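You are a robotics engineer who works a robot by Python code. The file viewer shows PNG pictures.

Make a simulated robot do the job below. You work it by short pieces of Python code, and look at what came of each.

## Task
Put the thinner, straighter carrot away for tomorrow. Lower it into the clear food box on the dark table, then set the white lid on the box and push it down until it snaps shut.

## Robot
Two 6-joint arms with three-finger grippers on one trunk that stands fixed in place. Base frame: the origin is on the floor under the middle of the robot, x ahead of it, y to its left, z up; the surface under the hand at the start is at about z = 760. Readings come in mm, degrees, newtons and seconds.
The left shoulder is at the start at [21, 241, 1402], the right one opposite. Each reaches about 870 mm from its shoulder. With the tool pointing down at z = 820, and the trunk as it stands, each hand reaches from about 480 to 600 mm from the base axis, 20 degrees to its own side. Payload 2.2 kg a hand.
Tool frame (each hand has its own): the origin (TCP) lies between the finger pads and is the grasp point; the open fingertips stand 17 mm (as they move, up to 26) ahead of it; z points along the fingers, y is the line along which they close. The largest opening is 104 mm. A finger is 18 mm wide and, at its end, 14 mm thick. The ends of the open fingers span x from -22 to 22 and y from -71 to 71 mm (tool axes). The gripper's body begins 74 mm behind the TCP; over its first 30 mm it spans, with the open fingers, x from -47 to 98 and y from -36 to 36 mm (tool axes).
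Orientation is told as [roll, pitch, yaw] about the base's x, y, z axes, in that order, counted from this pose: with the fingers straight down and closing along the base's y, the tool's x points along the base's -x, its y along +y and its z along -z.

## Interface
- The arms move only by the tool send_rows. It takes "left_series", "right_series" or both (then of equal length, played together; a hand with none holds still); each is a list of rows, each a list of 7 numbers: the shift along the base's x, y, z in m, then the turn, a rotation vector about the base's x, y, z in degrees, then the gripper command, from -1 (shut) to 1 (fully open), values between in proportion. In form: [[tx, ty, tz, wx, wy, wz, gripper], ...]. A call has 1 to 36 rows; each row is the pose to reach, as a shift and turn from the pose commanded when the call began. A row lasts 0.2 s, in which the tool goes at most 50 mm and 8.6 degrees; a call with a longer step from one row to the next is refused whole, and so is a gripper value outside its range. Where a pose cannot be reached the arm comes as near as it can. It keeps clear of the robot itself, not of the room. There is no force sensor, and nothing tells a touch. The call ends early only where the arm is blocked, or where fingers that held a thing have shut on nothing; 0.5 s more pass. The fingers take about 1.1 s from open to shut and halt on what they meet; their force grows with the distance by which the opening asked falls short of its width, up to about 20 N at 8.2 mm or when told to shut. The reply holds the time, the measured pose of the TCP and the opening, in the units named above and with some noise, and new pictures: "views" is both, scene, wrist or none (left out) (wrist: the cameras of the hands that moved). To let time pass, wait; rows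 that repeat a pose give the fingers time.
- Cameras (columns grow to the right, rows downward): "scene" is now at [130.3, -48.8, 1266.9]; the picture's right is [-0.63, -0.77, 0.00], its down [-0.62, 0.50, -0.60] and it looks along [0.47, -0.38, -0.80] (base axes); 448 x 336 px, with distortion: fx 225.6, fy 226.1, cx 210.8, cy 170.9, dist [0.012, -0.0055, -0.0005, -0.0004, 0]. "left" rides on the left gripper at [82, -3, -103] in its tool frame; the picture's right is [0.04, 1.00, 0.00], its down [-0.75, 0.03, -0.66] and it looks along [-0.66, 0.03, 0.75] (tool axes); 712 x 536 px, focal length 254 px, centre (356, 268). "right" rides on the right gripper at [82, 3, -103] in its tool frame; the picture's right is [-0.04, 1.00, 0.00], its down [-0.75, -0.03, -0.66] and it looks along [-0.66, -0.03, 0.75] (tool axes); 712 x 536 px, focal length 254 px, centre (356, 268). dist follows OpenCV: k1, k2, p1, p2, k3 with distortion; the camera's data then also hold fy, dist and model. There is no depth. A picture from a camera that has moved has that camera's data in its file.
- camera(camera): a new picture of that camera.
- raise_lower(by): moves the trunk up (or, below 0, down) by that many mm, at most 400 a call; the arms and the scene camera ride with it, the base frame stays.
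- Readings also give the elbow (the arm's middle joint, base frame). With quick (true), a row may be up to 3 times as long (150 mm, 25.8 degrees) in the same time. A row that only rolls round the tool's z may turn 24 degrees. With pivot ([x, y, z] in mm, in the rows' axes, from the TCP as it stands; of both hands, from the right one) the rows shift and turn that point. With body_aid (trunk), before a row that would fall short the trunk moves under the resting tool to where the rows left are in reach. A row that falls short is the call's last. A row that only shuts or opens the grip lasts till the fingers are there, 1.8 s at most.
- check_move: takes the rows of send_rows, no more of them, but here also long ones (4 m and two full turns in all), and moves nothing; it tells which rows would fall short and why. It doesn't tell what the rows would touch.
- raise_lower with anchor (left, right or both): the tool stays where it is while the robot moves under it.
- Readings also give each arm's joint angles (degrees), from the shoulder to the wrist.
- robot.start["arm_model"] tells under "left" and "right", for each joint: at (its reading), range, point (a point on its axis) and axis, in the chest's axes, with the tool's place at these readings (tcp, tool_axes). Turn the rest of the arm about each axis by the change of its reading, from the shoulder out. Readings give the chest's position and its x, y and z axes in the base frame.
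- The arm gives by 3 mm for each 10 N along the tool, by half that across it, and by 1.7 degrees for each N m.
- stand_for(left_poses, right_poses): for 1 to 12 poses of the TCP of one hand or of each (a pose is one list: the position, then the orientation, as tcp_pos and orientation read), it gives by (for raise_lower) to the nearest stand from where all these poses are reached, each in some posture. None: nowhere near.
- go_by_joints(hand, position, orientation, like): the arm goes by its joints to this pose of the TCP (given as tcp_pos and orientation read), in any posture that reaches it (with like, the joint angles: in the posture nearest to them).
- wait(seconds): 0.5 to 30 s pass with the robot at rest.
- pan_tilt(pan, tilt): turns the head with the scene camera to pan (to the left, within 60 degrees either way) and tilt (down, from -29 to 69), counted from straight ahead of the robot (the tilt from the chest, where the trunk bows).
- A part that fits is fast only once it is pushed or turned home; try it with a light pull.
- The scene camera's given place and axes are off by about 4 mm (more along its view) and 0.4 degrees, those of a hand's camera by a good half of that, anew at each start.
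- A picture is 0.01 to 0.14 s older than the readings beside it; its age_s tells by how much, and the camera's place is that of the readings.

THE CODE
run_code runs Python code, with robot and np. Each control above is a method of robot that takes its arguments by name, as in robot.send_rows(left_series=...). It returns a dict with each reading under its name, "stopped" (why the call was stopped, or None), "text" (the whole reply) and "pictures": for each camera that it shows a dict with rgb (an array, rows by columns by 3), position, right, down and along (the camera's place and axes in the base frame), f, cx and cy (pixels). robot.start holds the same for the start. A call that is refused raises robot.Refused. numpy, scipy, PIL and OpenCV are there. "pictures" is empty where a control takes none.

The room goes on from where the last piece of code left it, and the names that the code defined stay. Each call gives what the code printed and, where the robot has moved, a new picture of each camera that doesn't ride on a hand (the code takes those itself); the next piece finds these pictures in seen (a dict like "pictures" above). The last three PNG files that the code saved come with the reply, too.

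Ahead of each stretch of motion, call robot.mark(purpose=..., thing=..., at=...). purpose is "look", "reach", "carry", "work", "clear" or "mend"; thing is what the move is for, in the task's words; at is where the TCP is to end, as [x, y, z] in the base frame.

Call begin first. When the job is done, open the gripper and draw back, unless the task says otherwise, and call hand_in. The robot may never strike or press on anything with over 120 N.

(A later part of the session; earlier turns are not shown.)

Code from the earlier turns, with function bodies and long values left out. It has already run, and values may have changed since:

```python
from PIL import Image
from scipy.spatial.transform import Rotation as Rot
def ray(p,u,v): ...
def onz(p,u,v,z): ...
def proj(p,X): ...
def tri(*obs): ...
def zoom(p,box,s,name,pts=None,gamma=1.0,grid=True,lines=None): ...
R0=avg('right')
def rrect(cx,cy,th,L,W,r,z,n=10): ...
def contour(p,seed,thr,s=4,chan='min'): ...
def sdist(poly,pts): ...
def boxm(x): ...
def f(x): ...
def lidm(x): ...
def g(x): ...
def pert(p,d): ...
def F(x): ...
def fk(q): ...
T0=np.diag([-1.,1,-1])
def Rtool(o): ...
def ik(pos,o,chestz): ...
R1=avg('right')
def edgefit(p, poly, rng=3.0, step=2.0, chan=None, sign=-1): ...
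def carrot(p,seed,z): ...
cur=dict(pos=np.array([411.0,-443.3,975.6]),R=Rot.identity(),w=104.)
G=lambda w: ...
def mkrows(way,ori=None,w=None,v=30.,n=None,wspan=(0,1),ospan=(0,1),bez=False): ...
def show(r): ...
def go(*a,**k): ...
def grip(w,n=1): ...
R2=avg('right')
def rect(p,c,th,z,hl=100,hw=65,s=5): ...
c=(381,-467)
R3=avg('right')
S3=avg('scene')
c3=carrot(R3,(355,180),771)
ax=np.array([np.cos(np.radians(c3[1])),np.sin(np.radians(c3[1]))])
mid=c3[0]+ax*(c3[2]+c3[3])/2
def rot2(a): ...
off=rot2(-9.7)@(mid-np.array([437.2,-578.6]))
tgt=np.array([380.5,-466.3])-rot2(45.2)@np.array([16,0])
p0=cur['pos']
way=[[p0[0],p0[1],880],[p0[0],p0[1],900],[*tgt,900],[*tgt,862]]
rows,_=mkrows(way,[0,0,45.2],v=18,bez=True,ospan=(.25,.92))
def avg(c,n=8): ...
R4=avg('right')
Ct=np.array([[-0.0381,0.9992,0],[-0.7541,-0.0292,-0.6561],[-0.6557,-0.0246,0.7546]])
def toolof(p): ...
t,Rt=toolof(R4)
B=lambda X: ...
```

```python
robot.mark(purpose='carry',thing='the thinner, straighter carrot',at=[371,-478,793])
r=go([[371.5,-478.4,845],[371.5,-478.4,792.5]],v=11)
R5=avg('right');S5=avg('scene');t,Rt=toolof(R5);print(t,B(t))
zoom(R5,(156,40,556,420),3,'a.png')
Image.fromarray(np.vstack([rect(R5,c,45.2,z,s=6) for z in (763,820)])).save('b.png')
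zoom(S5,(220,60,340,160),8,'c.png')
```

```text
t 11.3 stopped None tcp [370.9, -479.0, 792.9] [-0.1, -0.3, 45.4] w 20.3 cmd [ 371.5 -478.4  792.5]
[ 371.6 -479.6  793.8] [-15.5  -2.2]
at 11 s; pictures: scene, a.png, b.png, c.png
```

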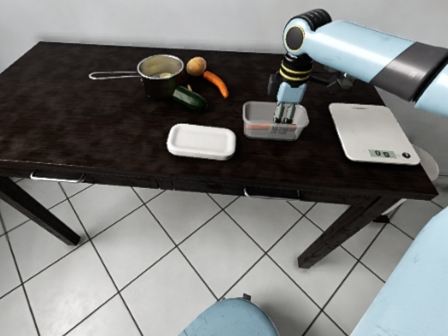

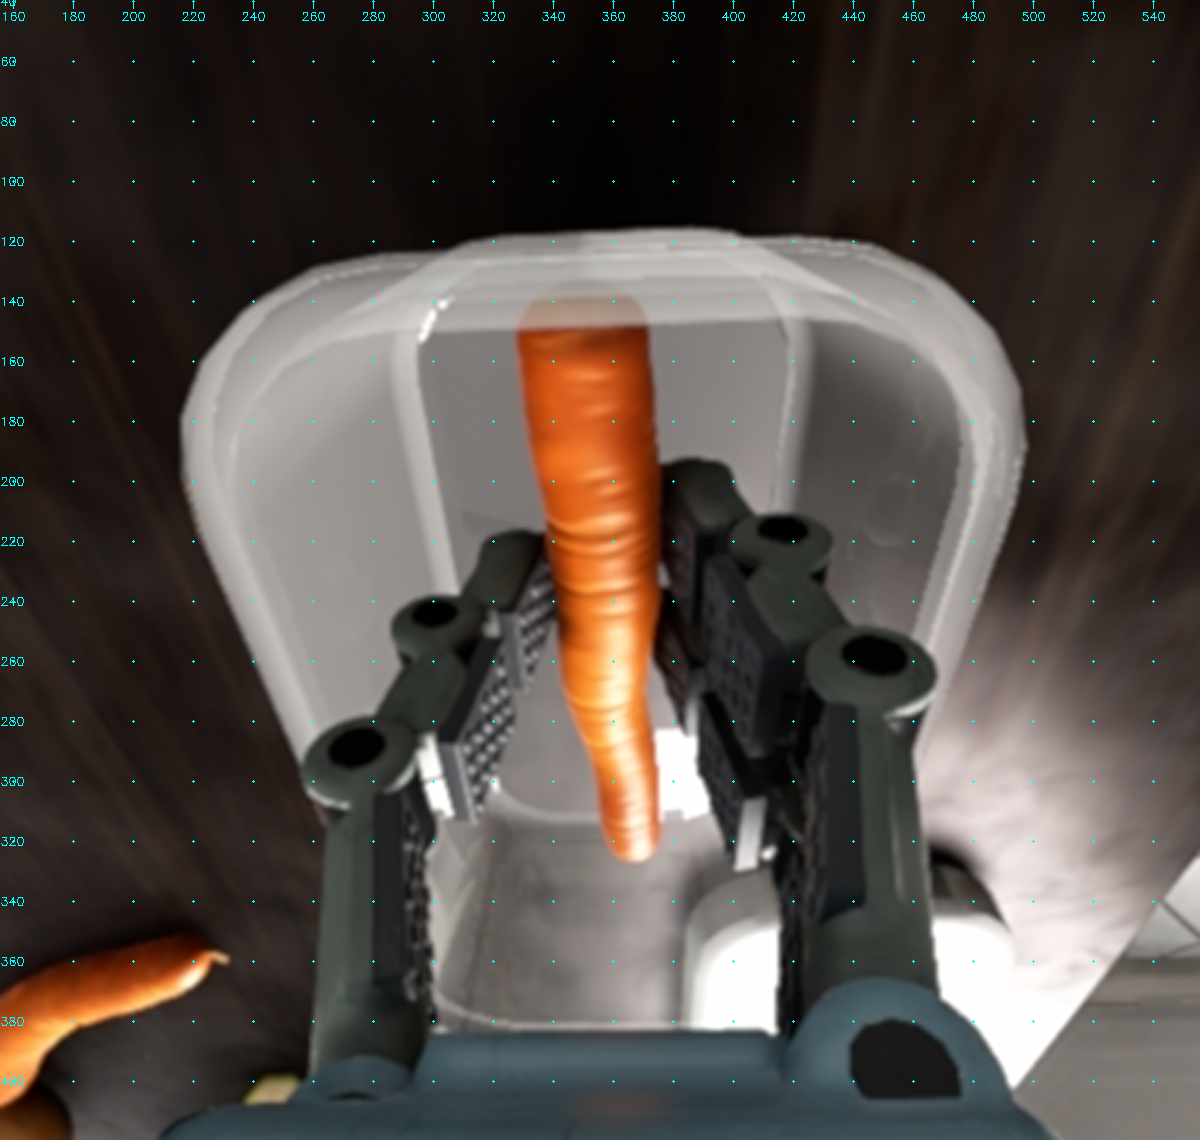

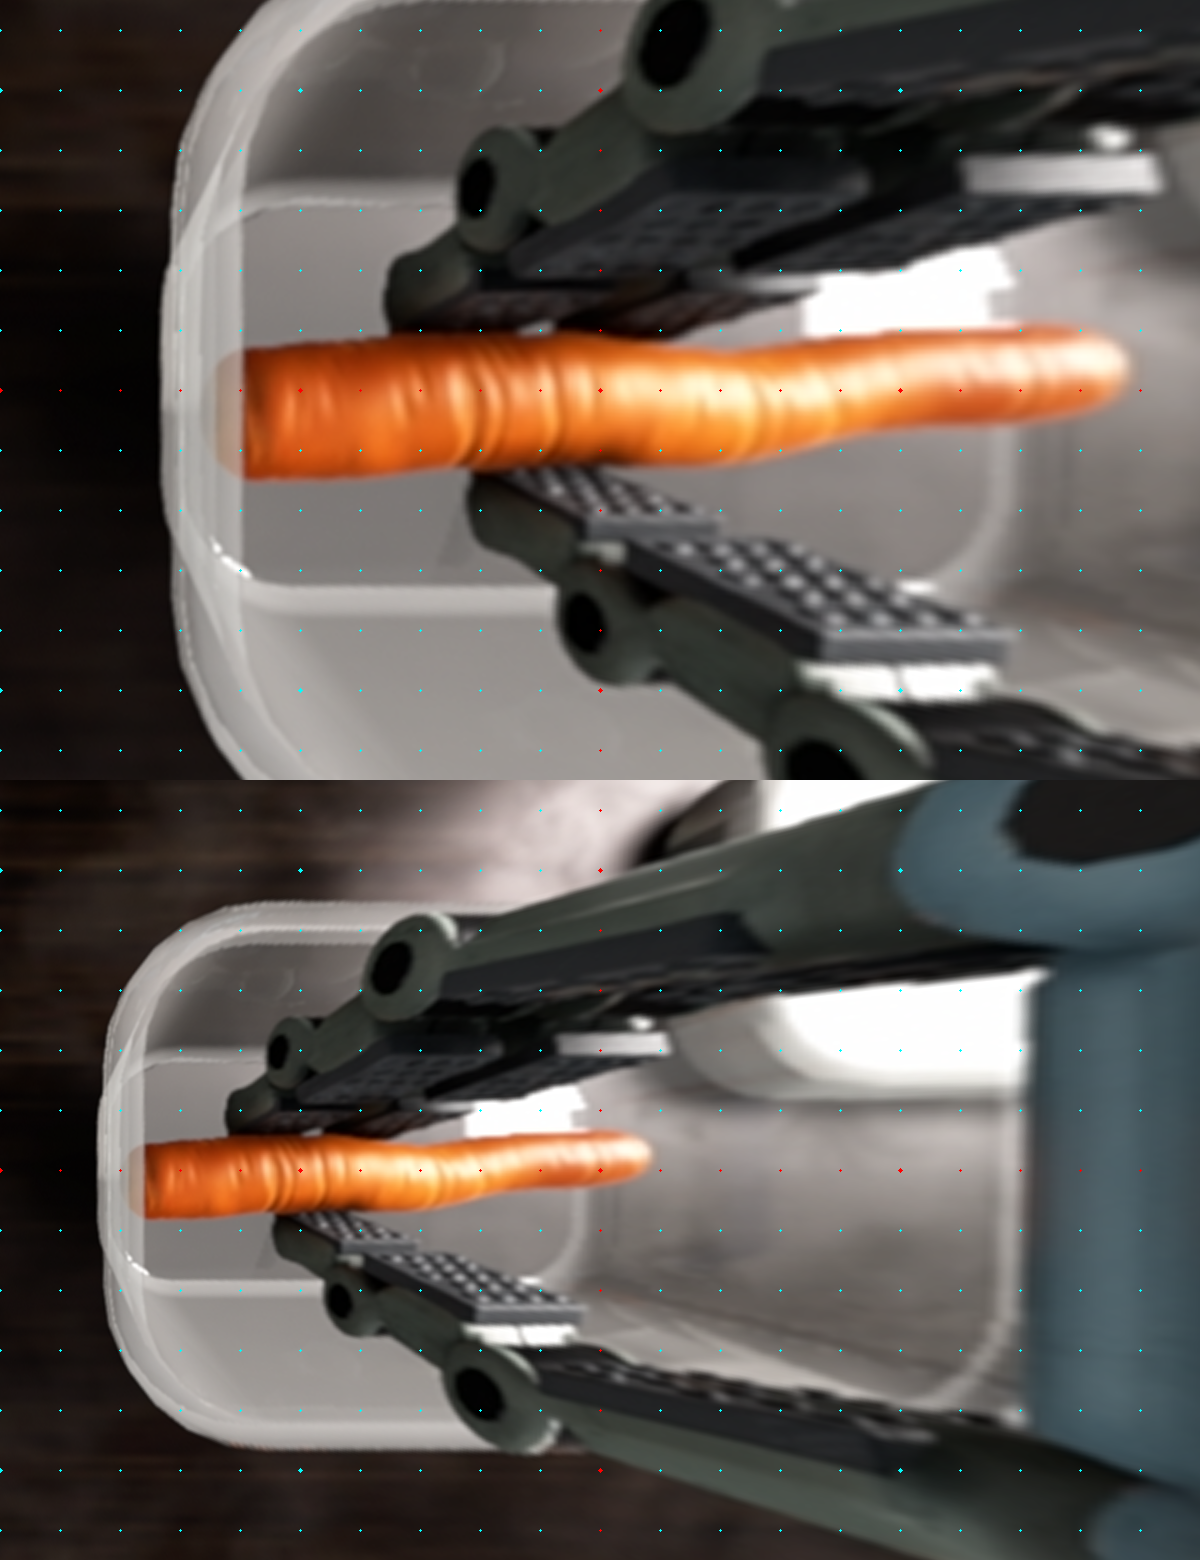

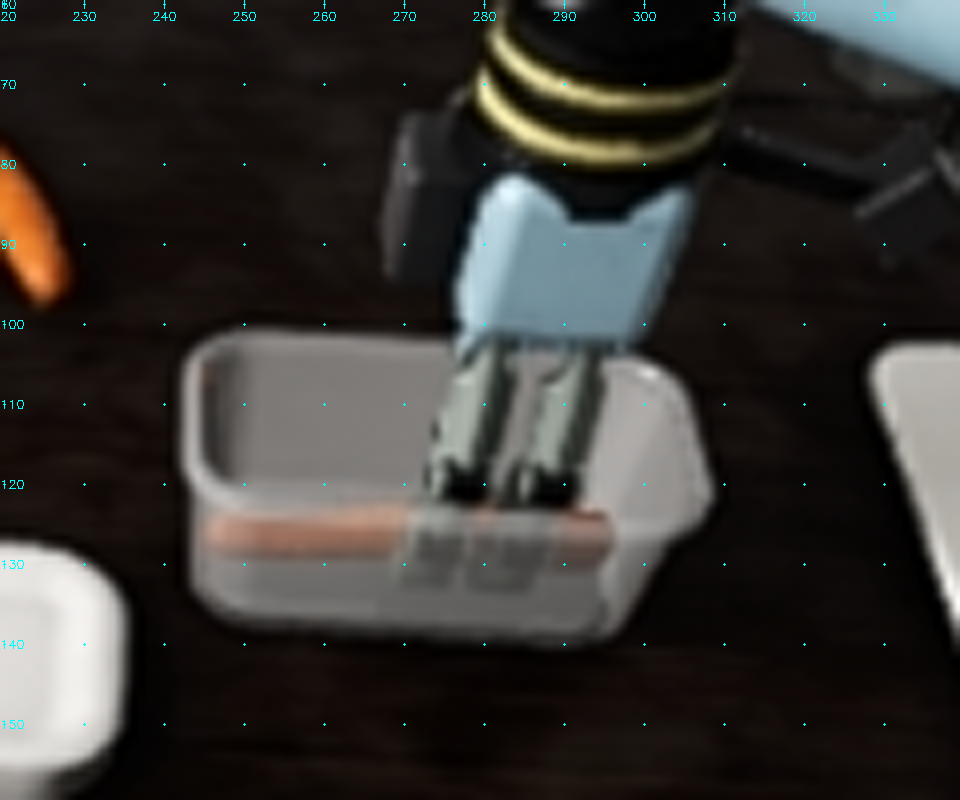

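```python
robot.mark(purpose='clear',thing='the thinner, straighter carrot',at=[371,-478,865])
r=grip(26.5)
R6=avg('right')
zoom(R6,(156,40,556,420),3,'a.png')
cl=(461,-287)
Image.fromarray(np.vstack([np.hstack([rect(p,cl,45.2,z,s=4) for z in (760,776)]) for p in (R0,R1,R2)])).save('b.png')
```

```text
t 11.8 stopped None tcp [370.9, -479.1, 792.4] [-0.1, -0.3, 45.4] w 24.0 cmd [ 371.5 -478.4  792.5]
at 12 s; pictures: scene, a.png, b.png
```

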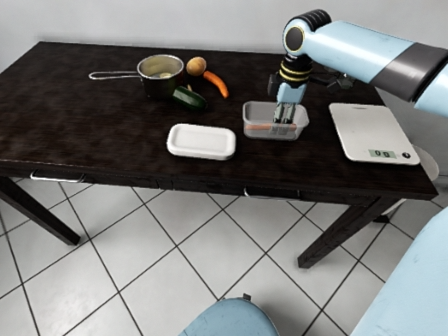

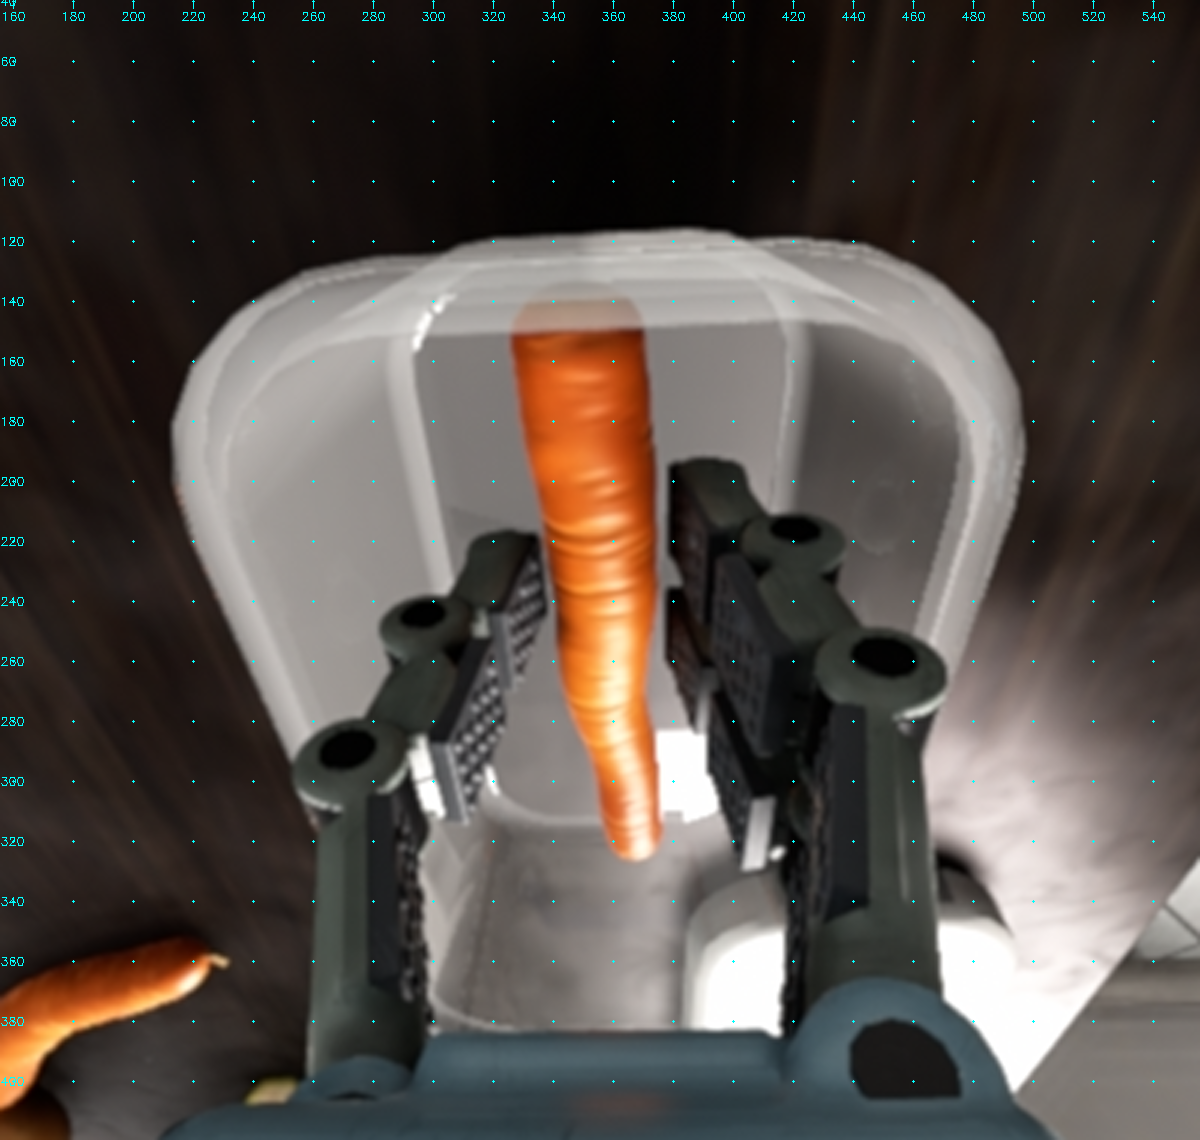

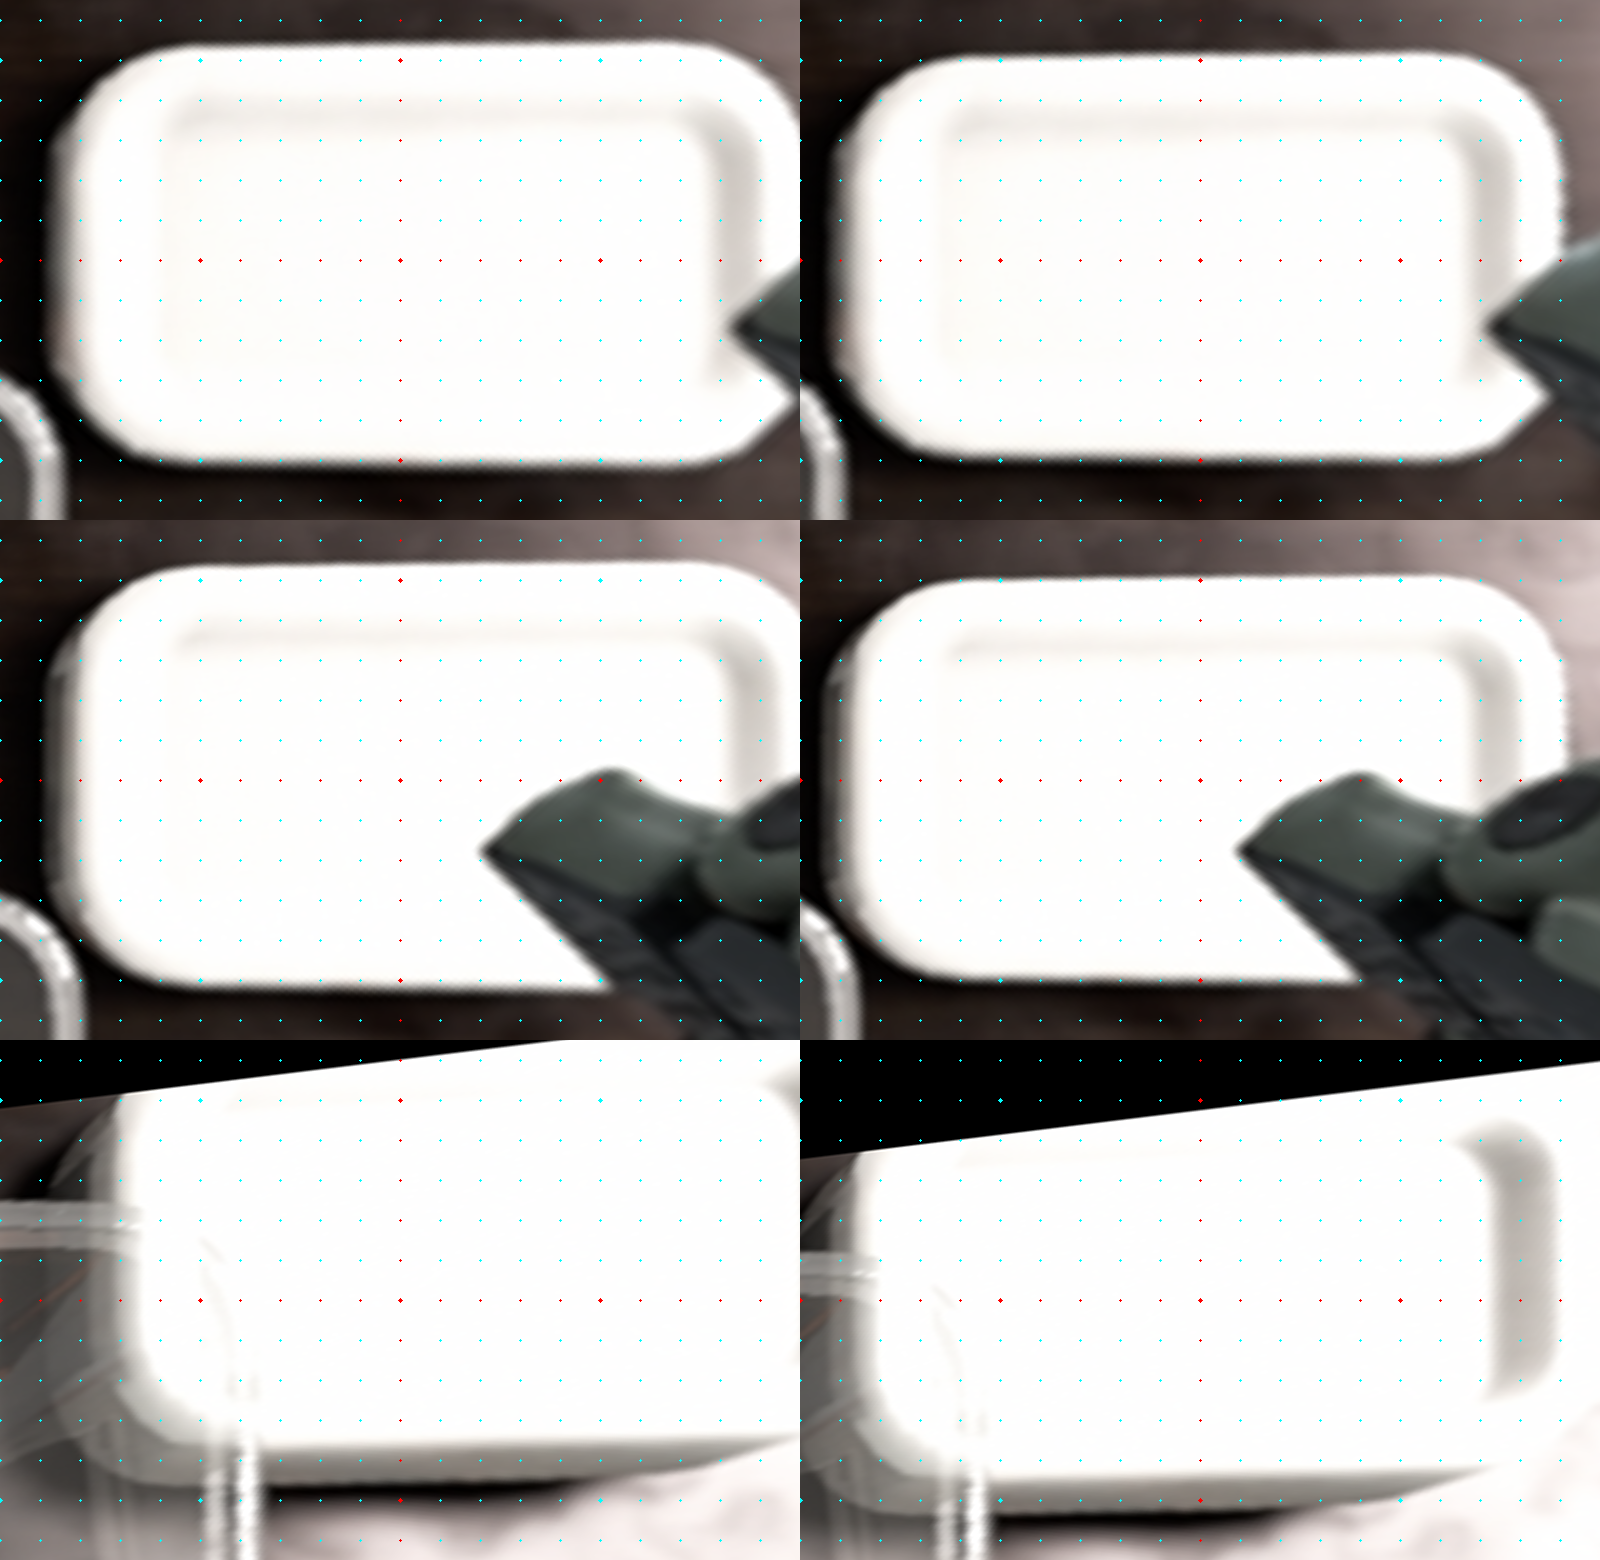

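```python
r=go([[371.3,-478.2,812]],n=3)
R7=avg('right');S7=avg('scene')
zoom(R7,(156,40,556,420),3,'a.png')
Image.fromarray(np.vstack([rect(R7,c,45.2,z,s=6) for z in (820,)])).save('b.png')
zoom(S7,(220,60,340,160),8,'c.png')
```

```text
t 12.9 stopped None tcp [370.1, -477.8, 811.8] [-0.1, -0.3, 45.4] w 24.0 cmd [ 371.3 -478.2  812. ]
at 13 s; pictures: scene, a.png, b.png, c.png
```

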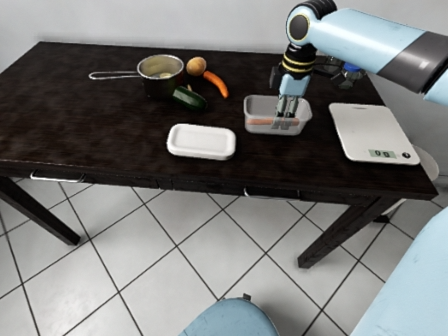

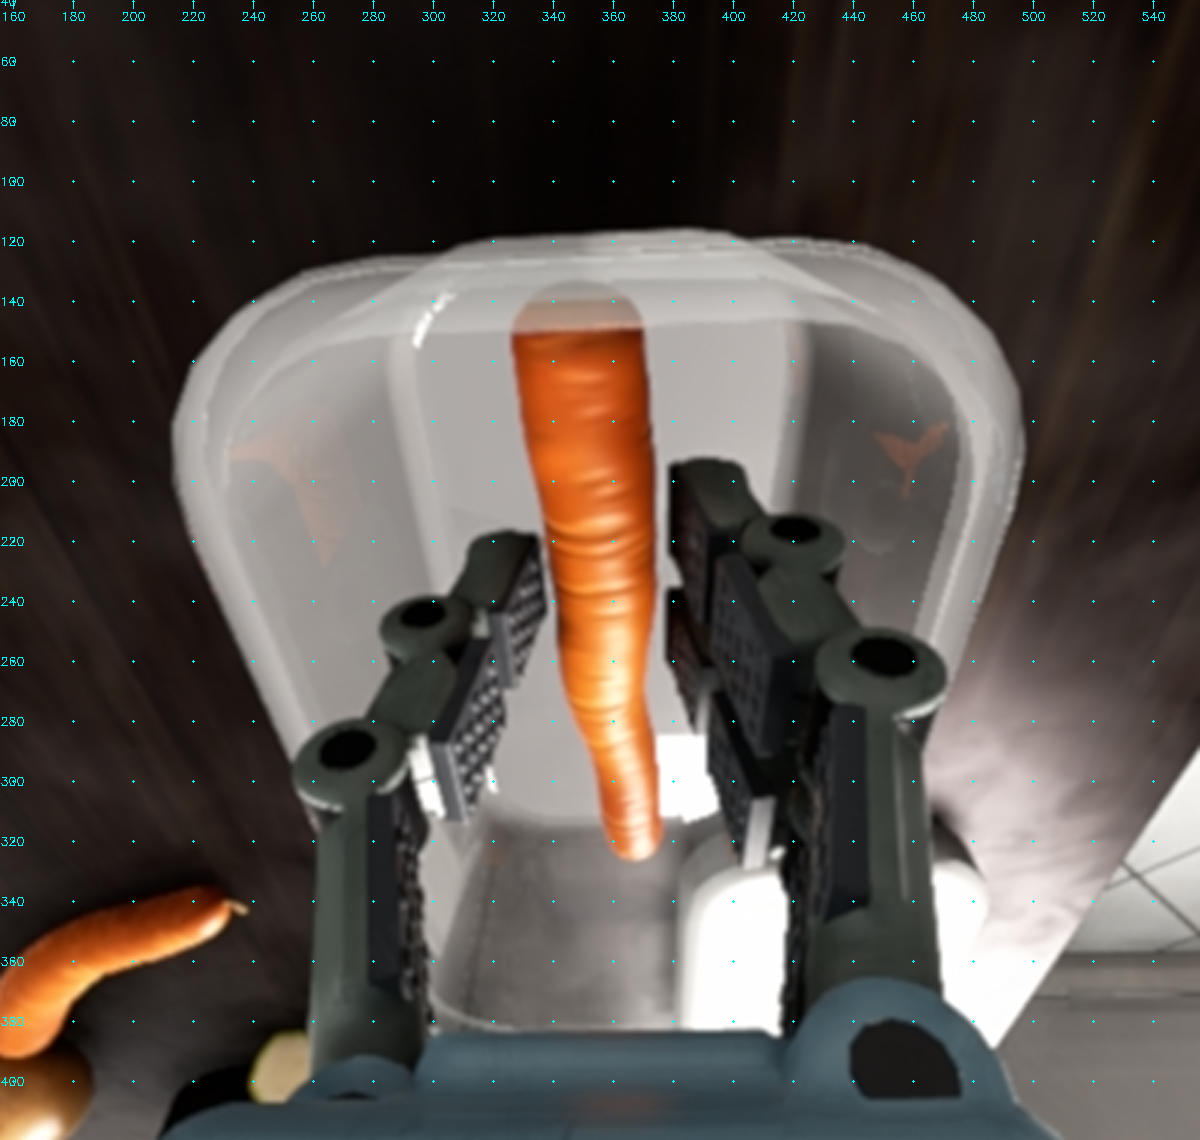

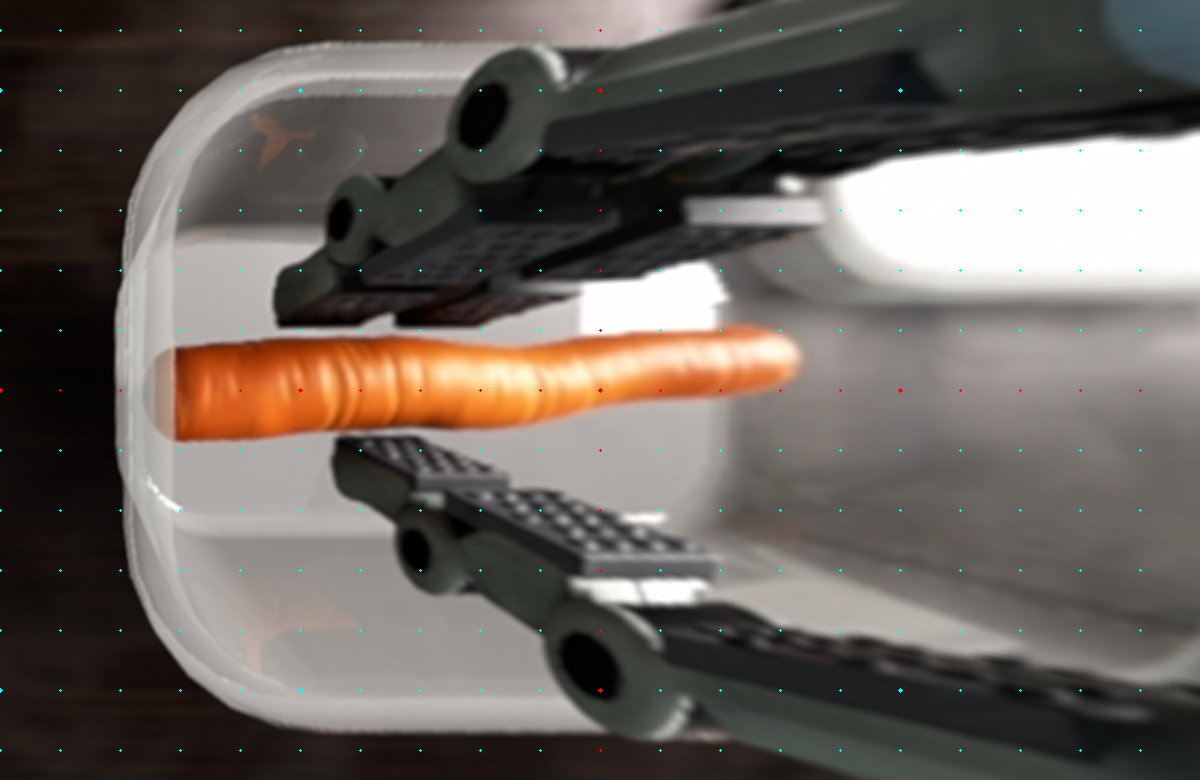

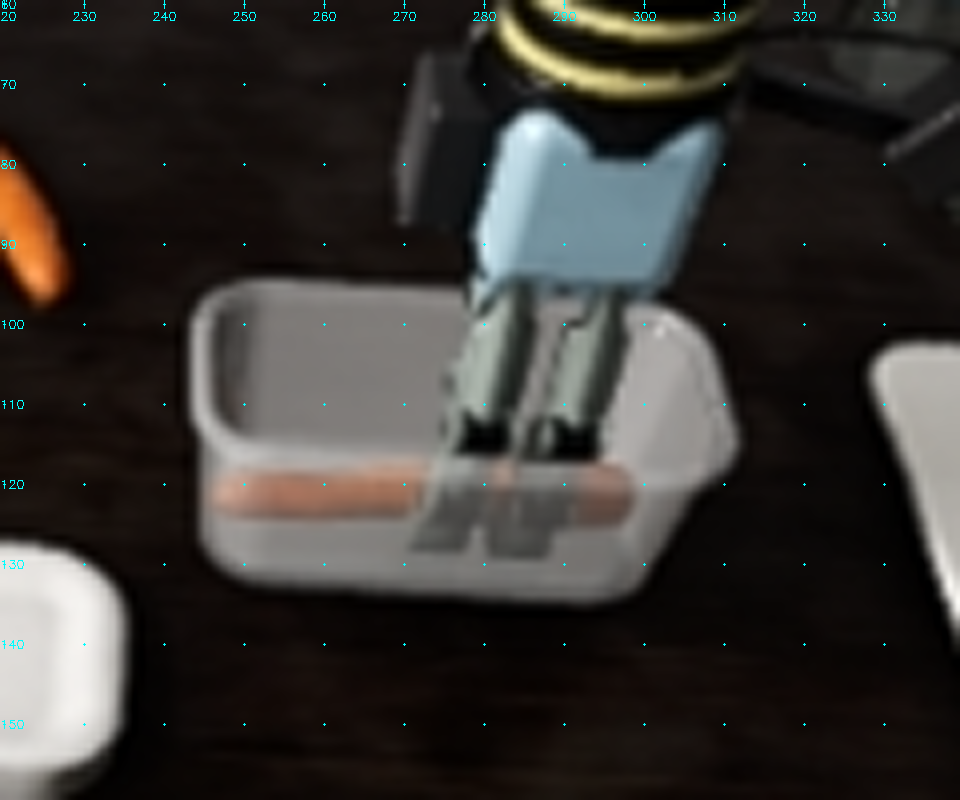

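```python
robot.mark(purpose='mend',thing='the clear food box',at=[371,-478,793])
r=go([[371.3,-478.2,793.0]],n=4)
r=grip(23.0)
R8=avg('right')
zoom(R8,(156,40,556,420),3,'a.png')
```

```text
t 14.5 stopped None tcp [370.1, -477.9, 794.3] [-0.1, -0.3, 45.4] w 24.0 cmd [ 371.3 -478.2  793. ]
t 15.1 stopped None tcp [370.2, -478.7, 793.5] [-0.1, -0.2, 45.4] w 21.3 cmd [ 371.3 -478.2  793. ]
at 15 s; pictures: scene, a.png
```

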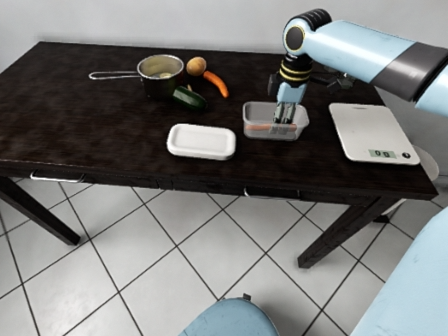

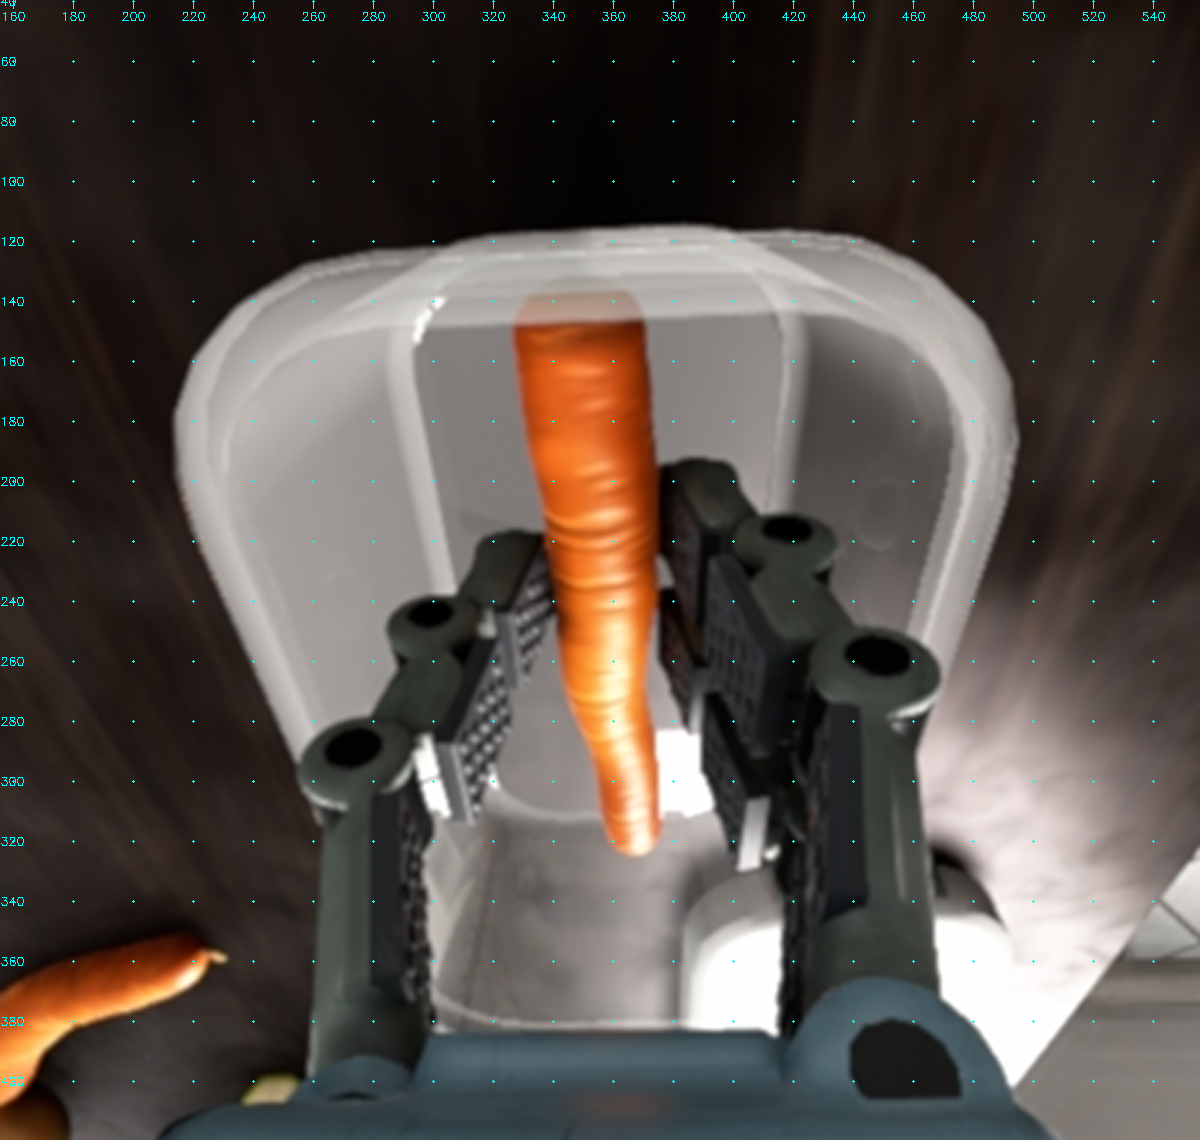

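```python
robot.mark(purpose='clear',thing='the thinner, straighter carrot',at=[371,-478,865])
r=go([[371.3,-478.2,799.5]],n=2)
R9=avg('right')
zoom(R9,(156,40,556,420),3,'a.png')
```

```text
t 15.8 stopped None tcp [371.5, -478.0, 799.4] [-0.1, -0.1, 45.4] w 21.3 cmd [ 371.3 -478.2  799.5]
at 16 s; pictures: scene, a.png
```

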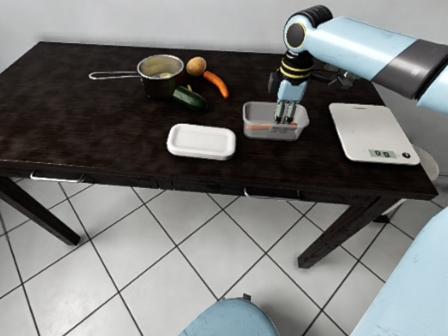

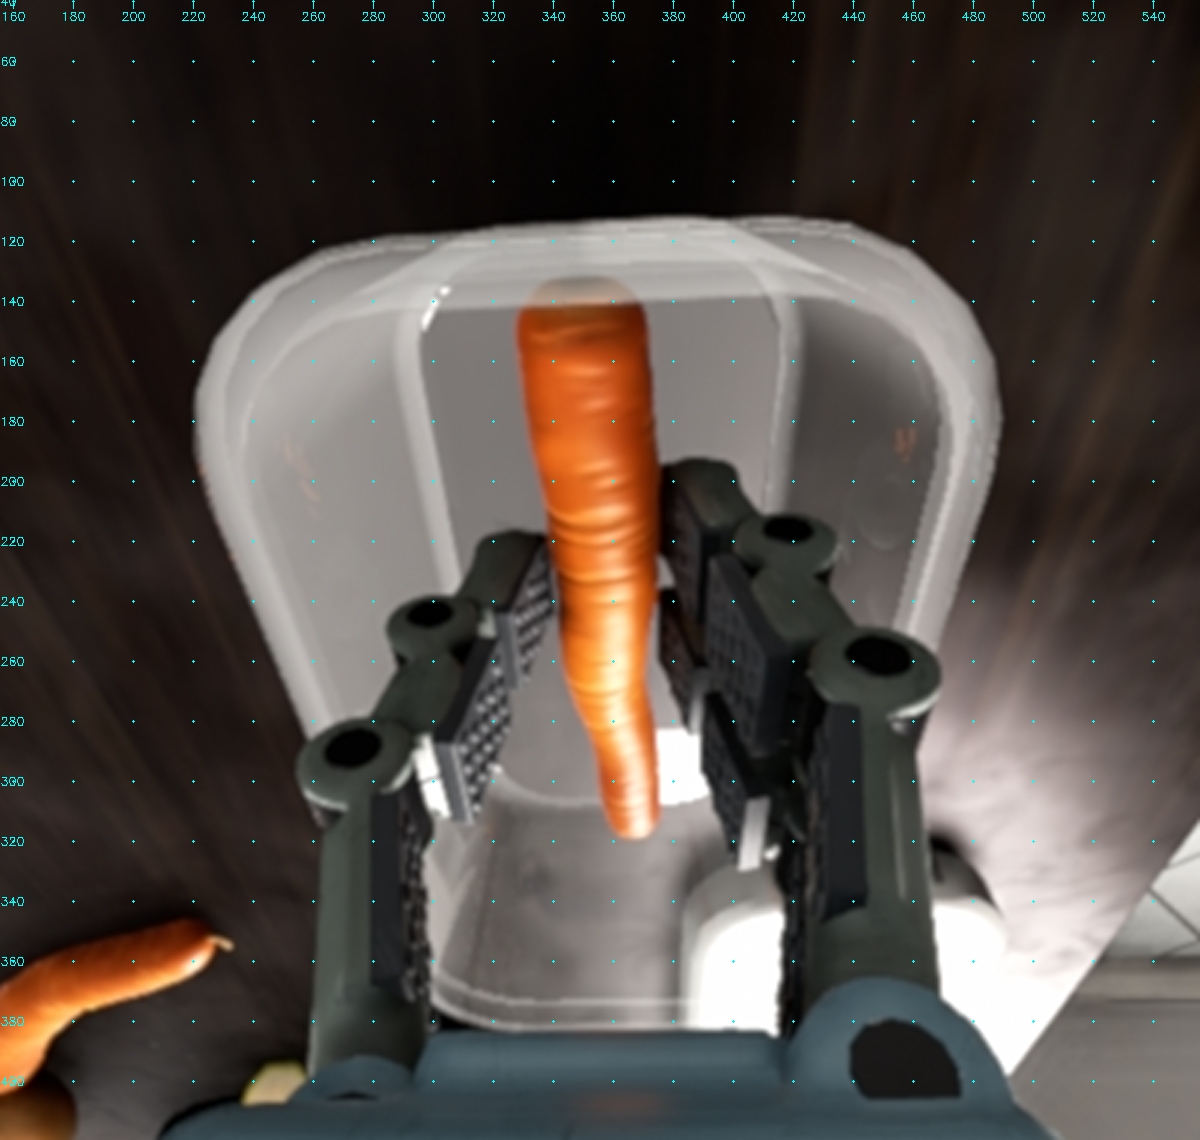

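```python
r=grip(26.2)
r=go([[371.3,-478.2,813]],n=2)
R10=avg('right');S10=avg('scene')
zoom(R10,(156,40,556,420),3,'a.png')
zoom(S10,(220,60,340,160),8,'c.png')
```

```text
t 16.4 stopped None tcp [371.7, -478.1, 799.7] [-0.1, 0.0, 45.4] w 26.0 cmd [ 371.3 -478.2  799.5]
t 17.2 stopped None tcp [371.4, -478.4, 813.1] [-0.2, -0.1, 45.4] w 26.3 cmd [ 371.3 -478.2  813. ]
at 17 s; pictures: scene, a.png, c.png
```

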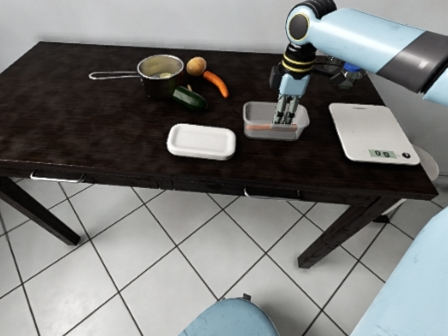

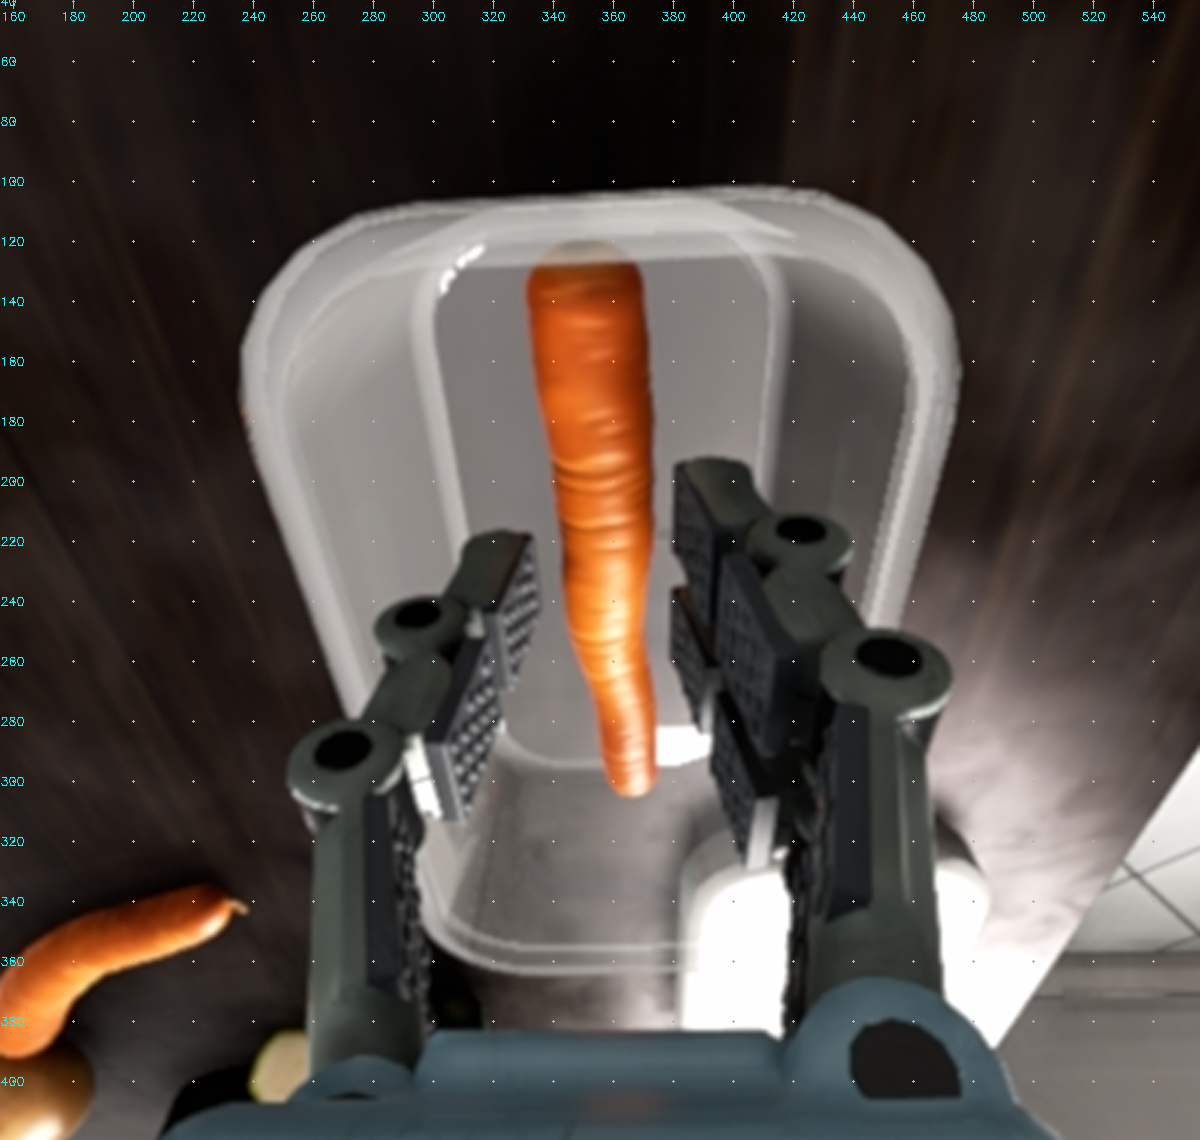

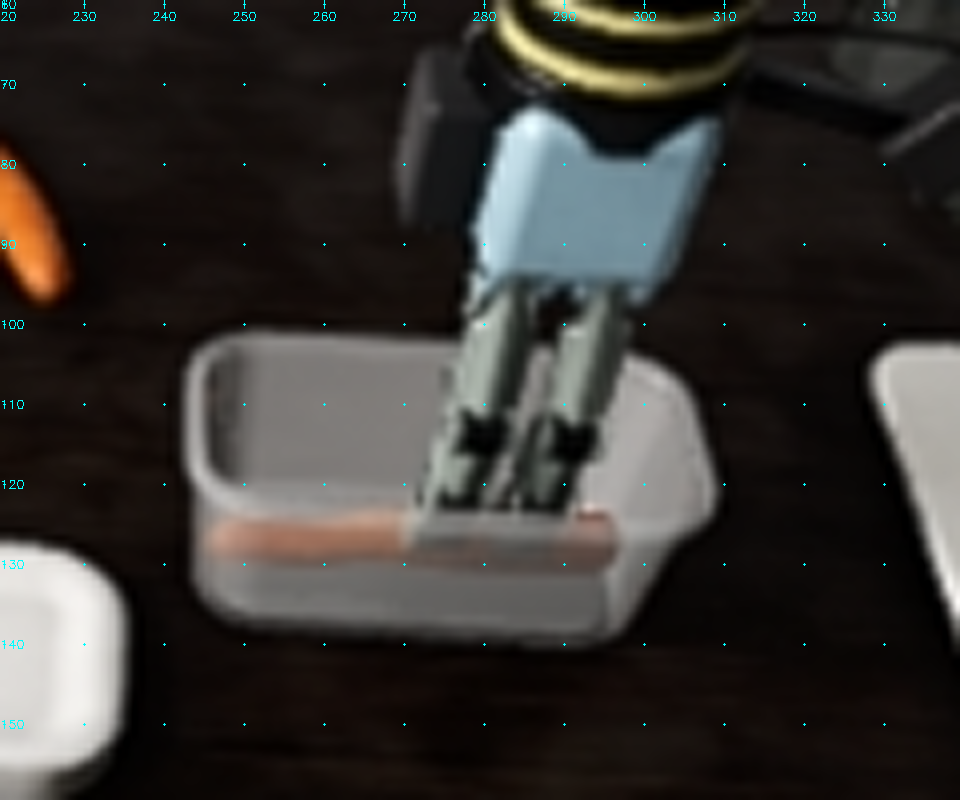

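```python
robot.mark(purpose='clear',thing='the thinner, straighter carrot',at=[371,-478,862])
r=go([[371.3,-478.2,862]],n=3)
R11=avg('right')
robot.mark(purpose='reach',thing='the white lid',at=[461,-286,782])
way=[[385,-450,885],[461.5,-286.5,885],[461.5,-286.5,825]]
rows,_=mkrows(way,w=104,v=26,bez=True,wspan=(0,.7));print(robot.check_move(right_series=rows)['text'])
r=go(way,w=104,v=26,bez=True,wspan=(0,.7))
R12=avg('right');S12=avg('scene');print(toolof(R11)[0],toolof(R12)[0])
Image.fromarray(R12['rgb']).save('a.png')
Image.fromarray(np.vstack([rect(R12,cl,45.2,z,s=6) for z in (760,775)])).save('b.png')
Image.fromarray(np.vstack([rect(p,c,45.2,820,s=6) for p in (R10,R11)])).save('c.png')
```

```text
t 18.4 stopped None tcp [369.5, -478.0, 860.3] [-0.1, -0.2, 45.4] w 26.3 cmd [ 371.3 -478.2  862. ]
every row is in reach
t 20.9 stopped None tcp [458.7, -286.3, 823.7] [0.2, -0.1, 45.4] w 104.0 cmd [ 461.5 -286.5  825. ]
[ 369.5 -478.6  863.2] [ 459.  -285.9  826.1]
at 21 s; pictures: scene, a.png, b.png, c.png
```

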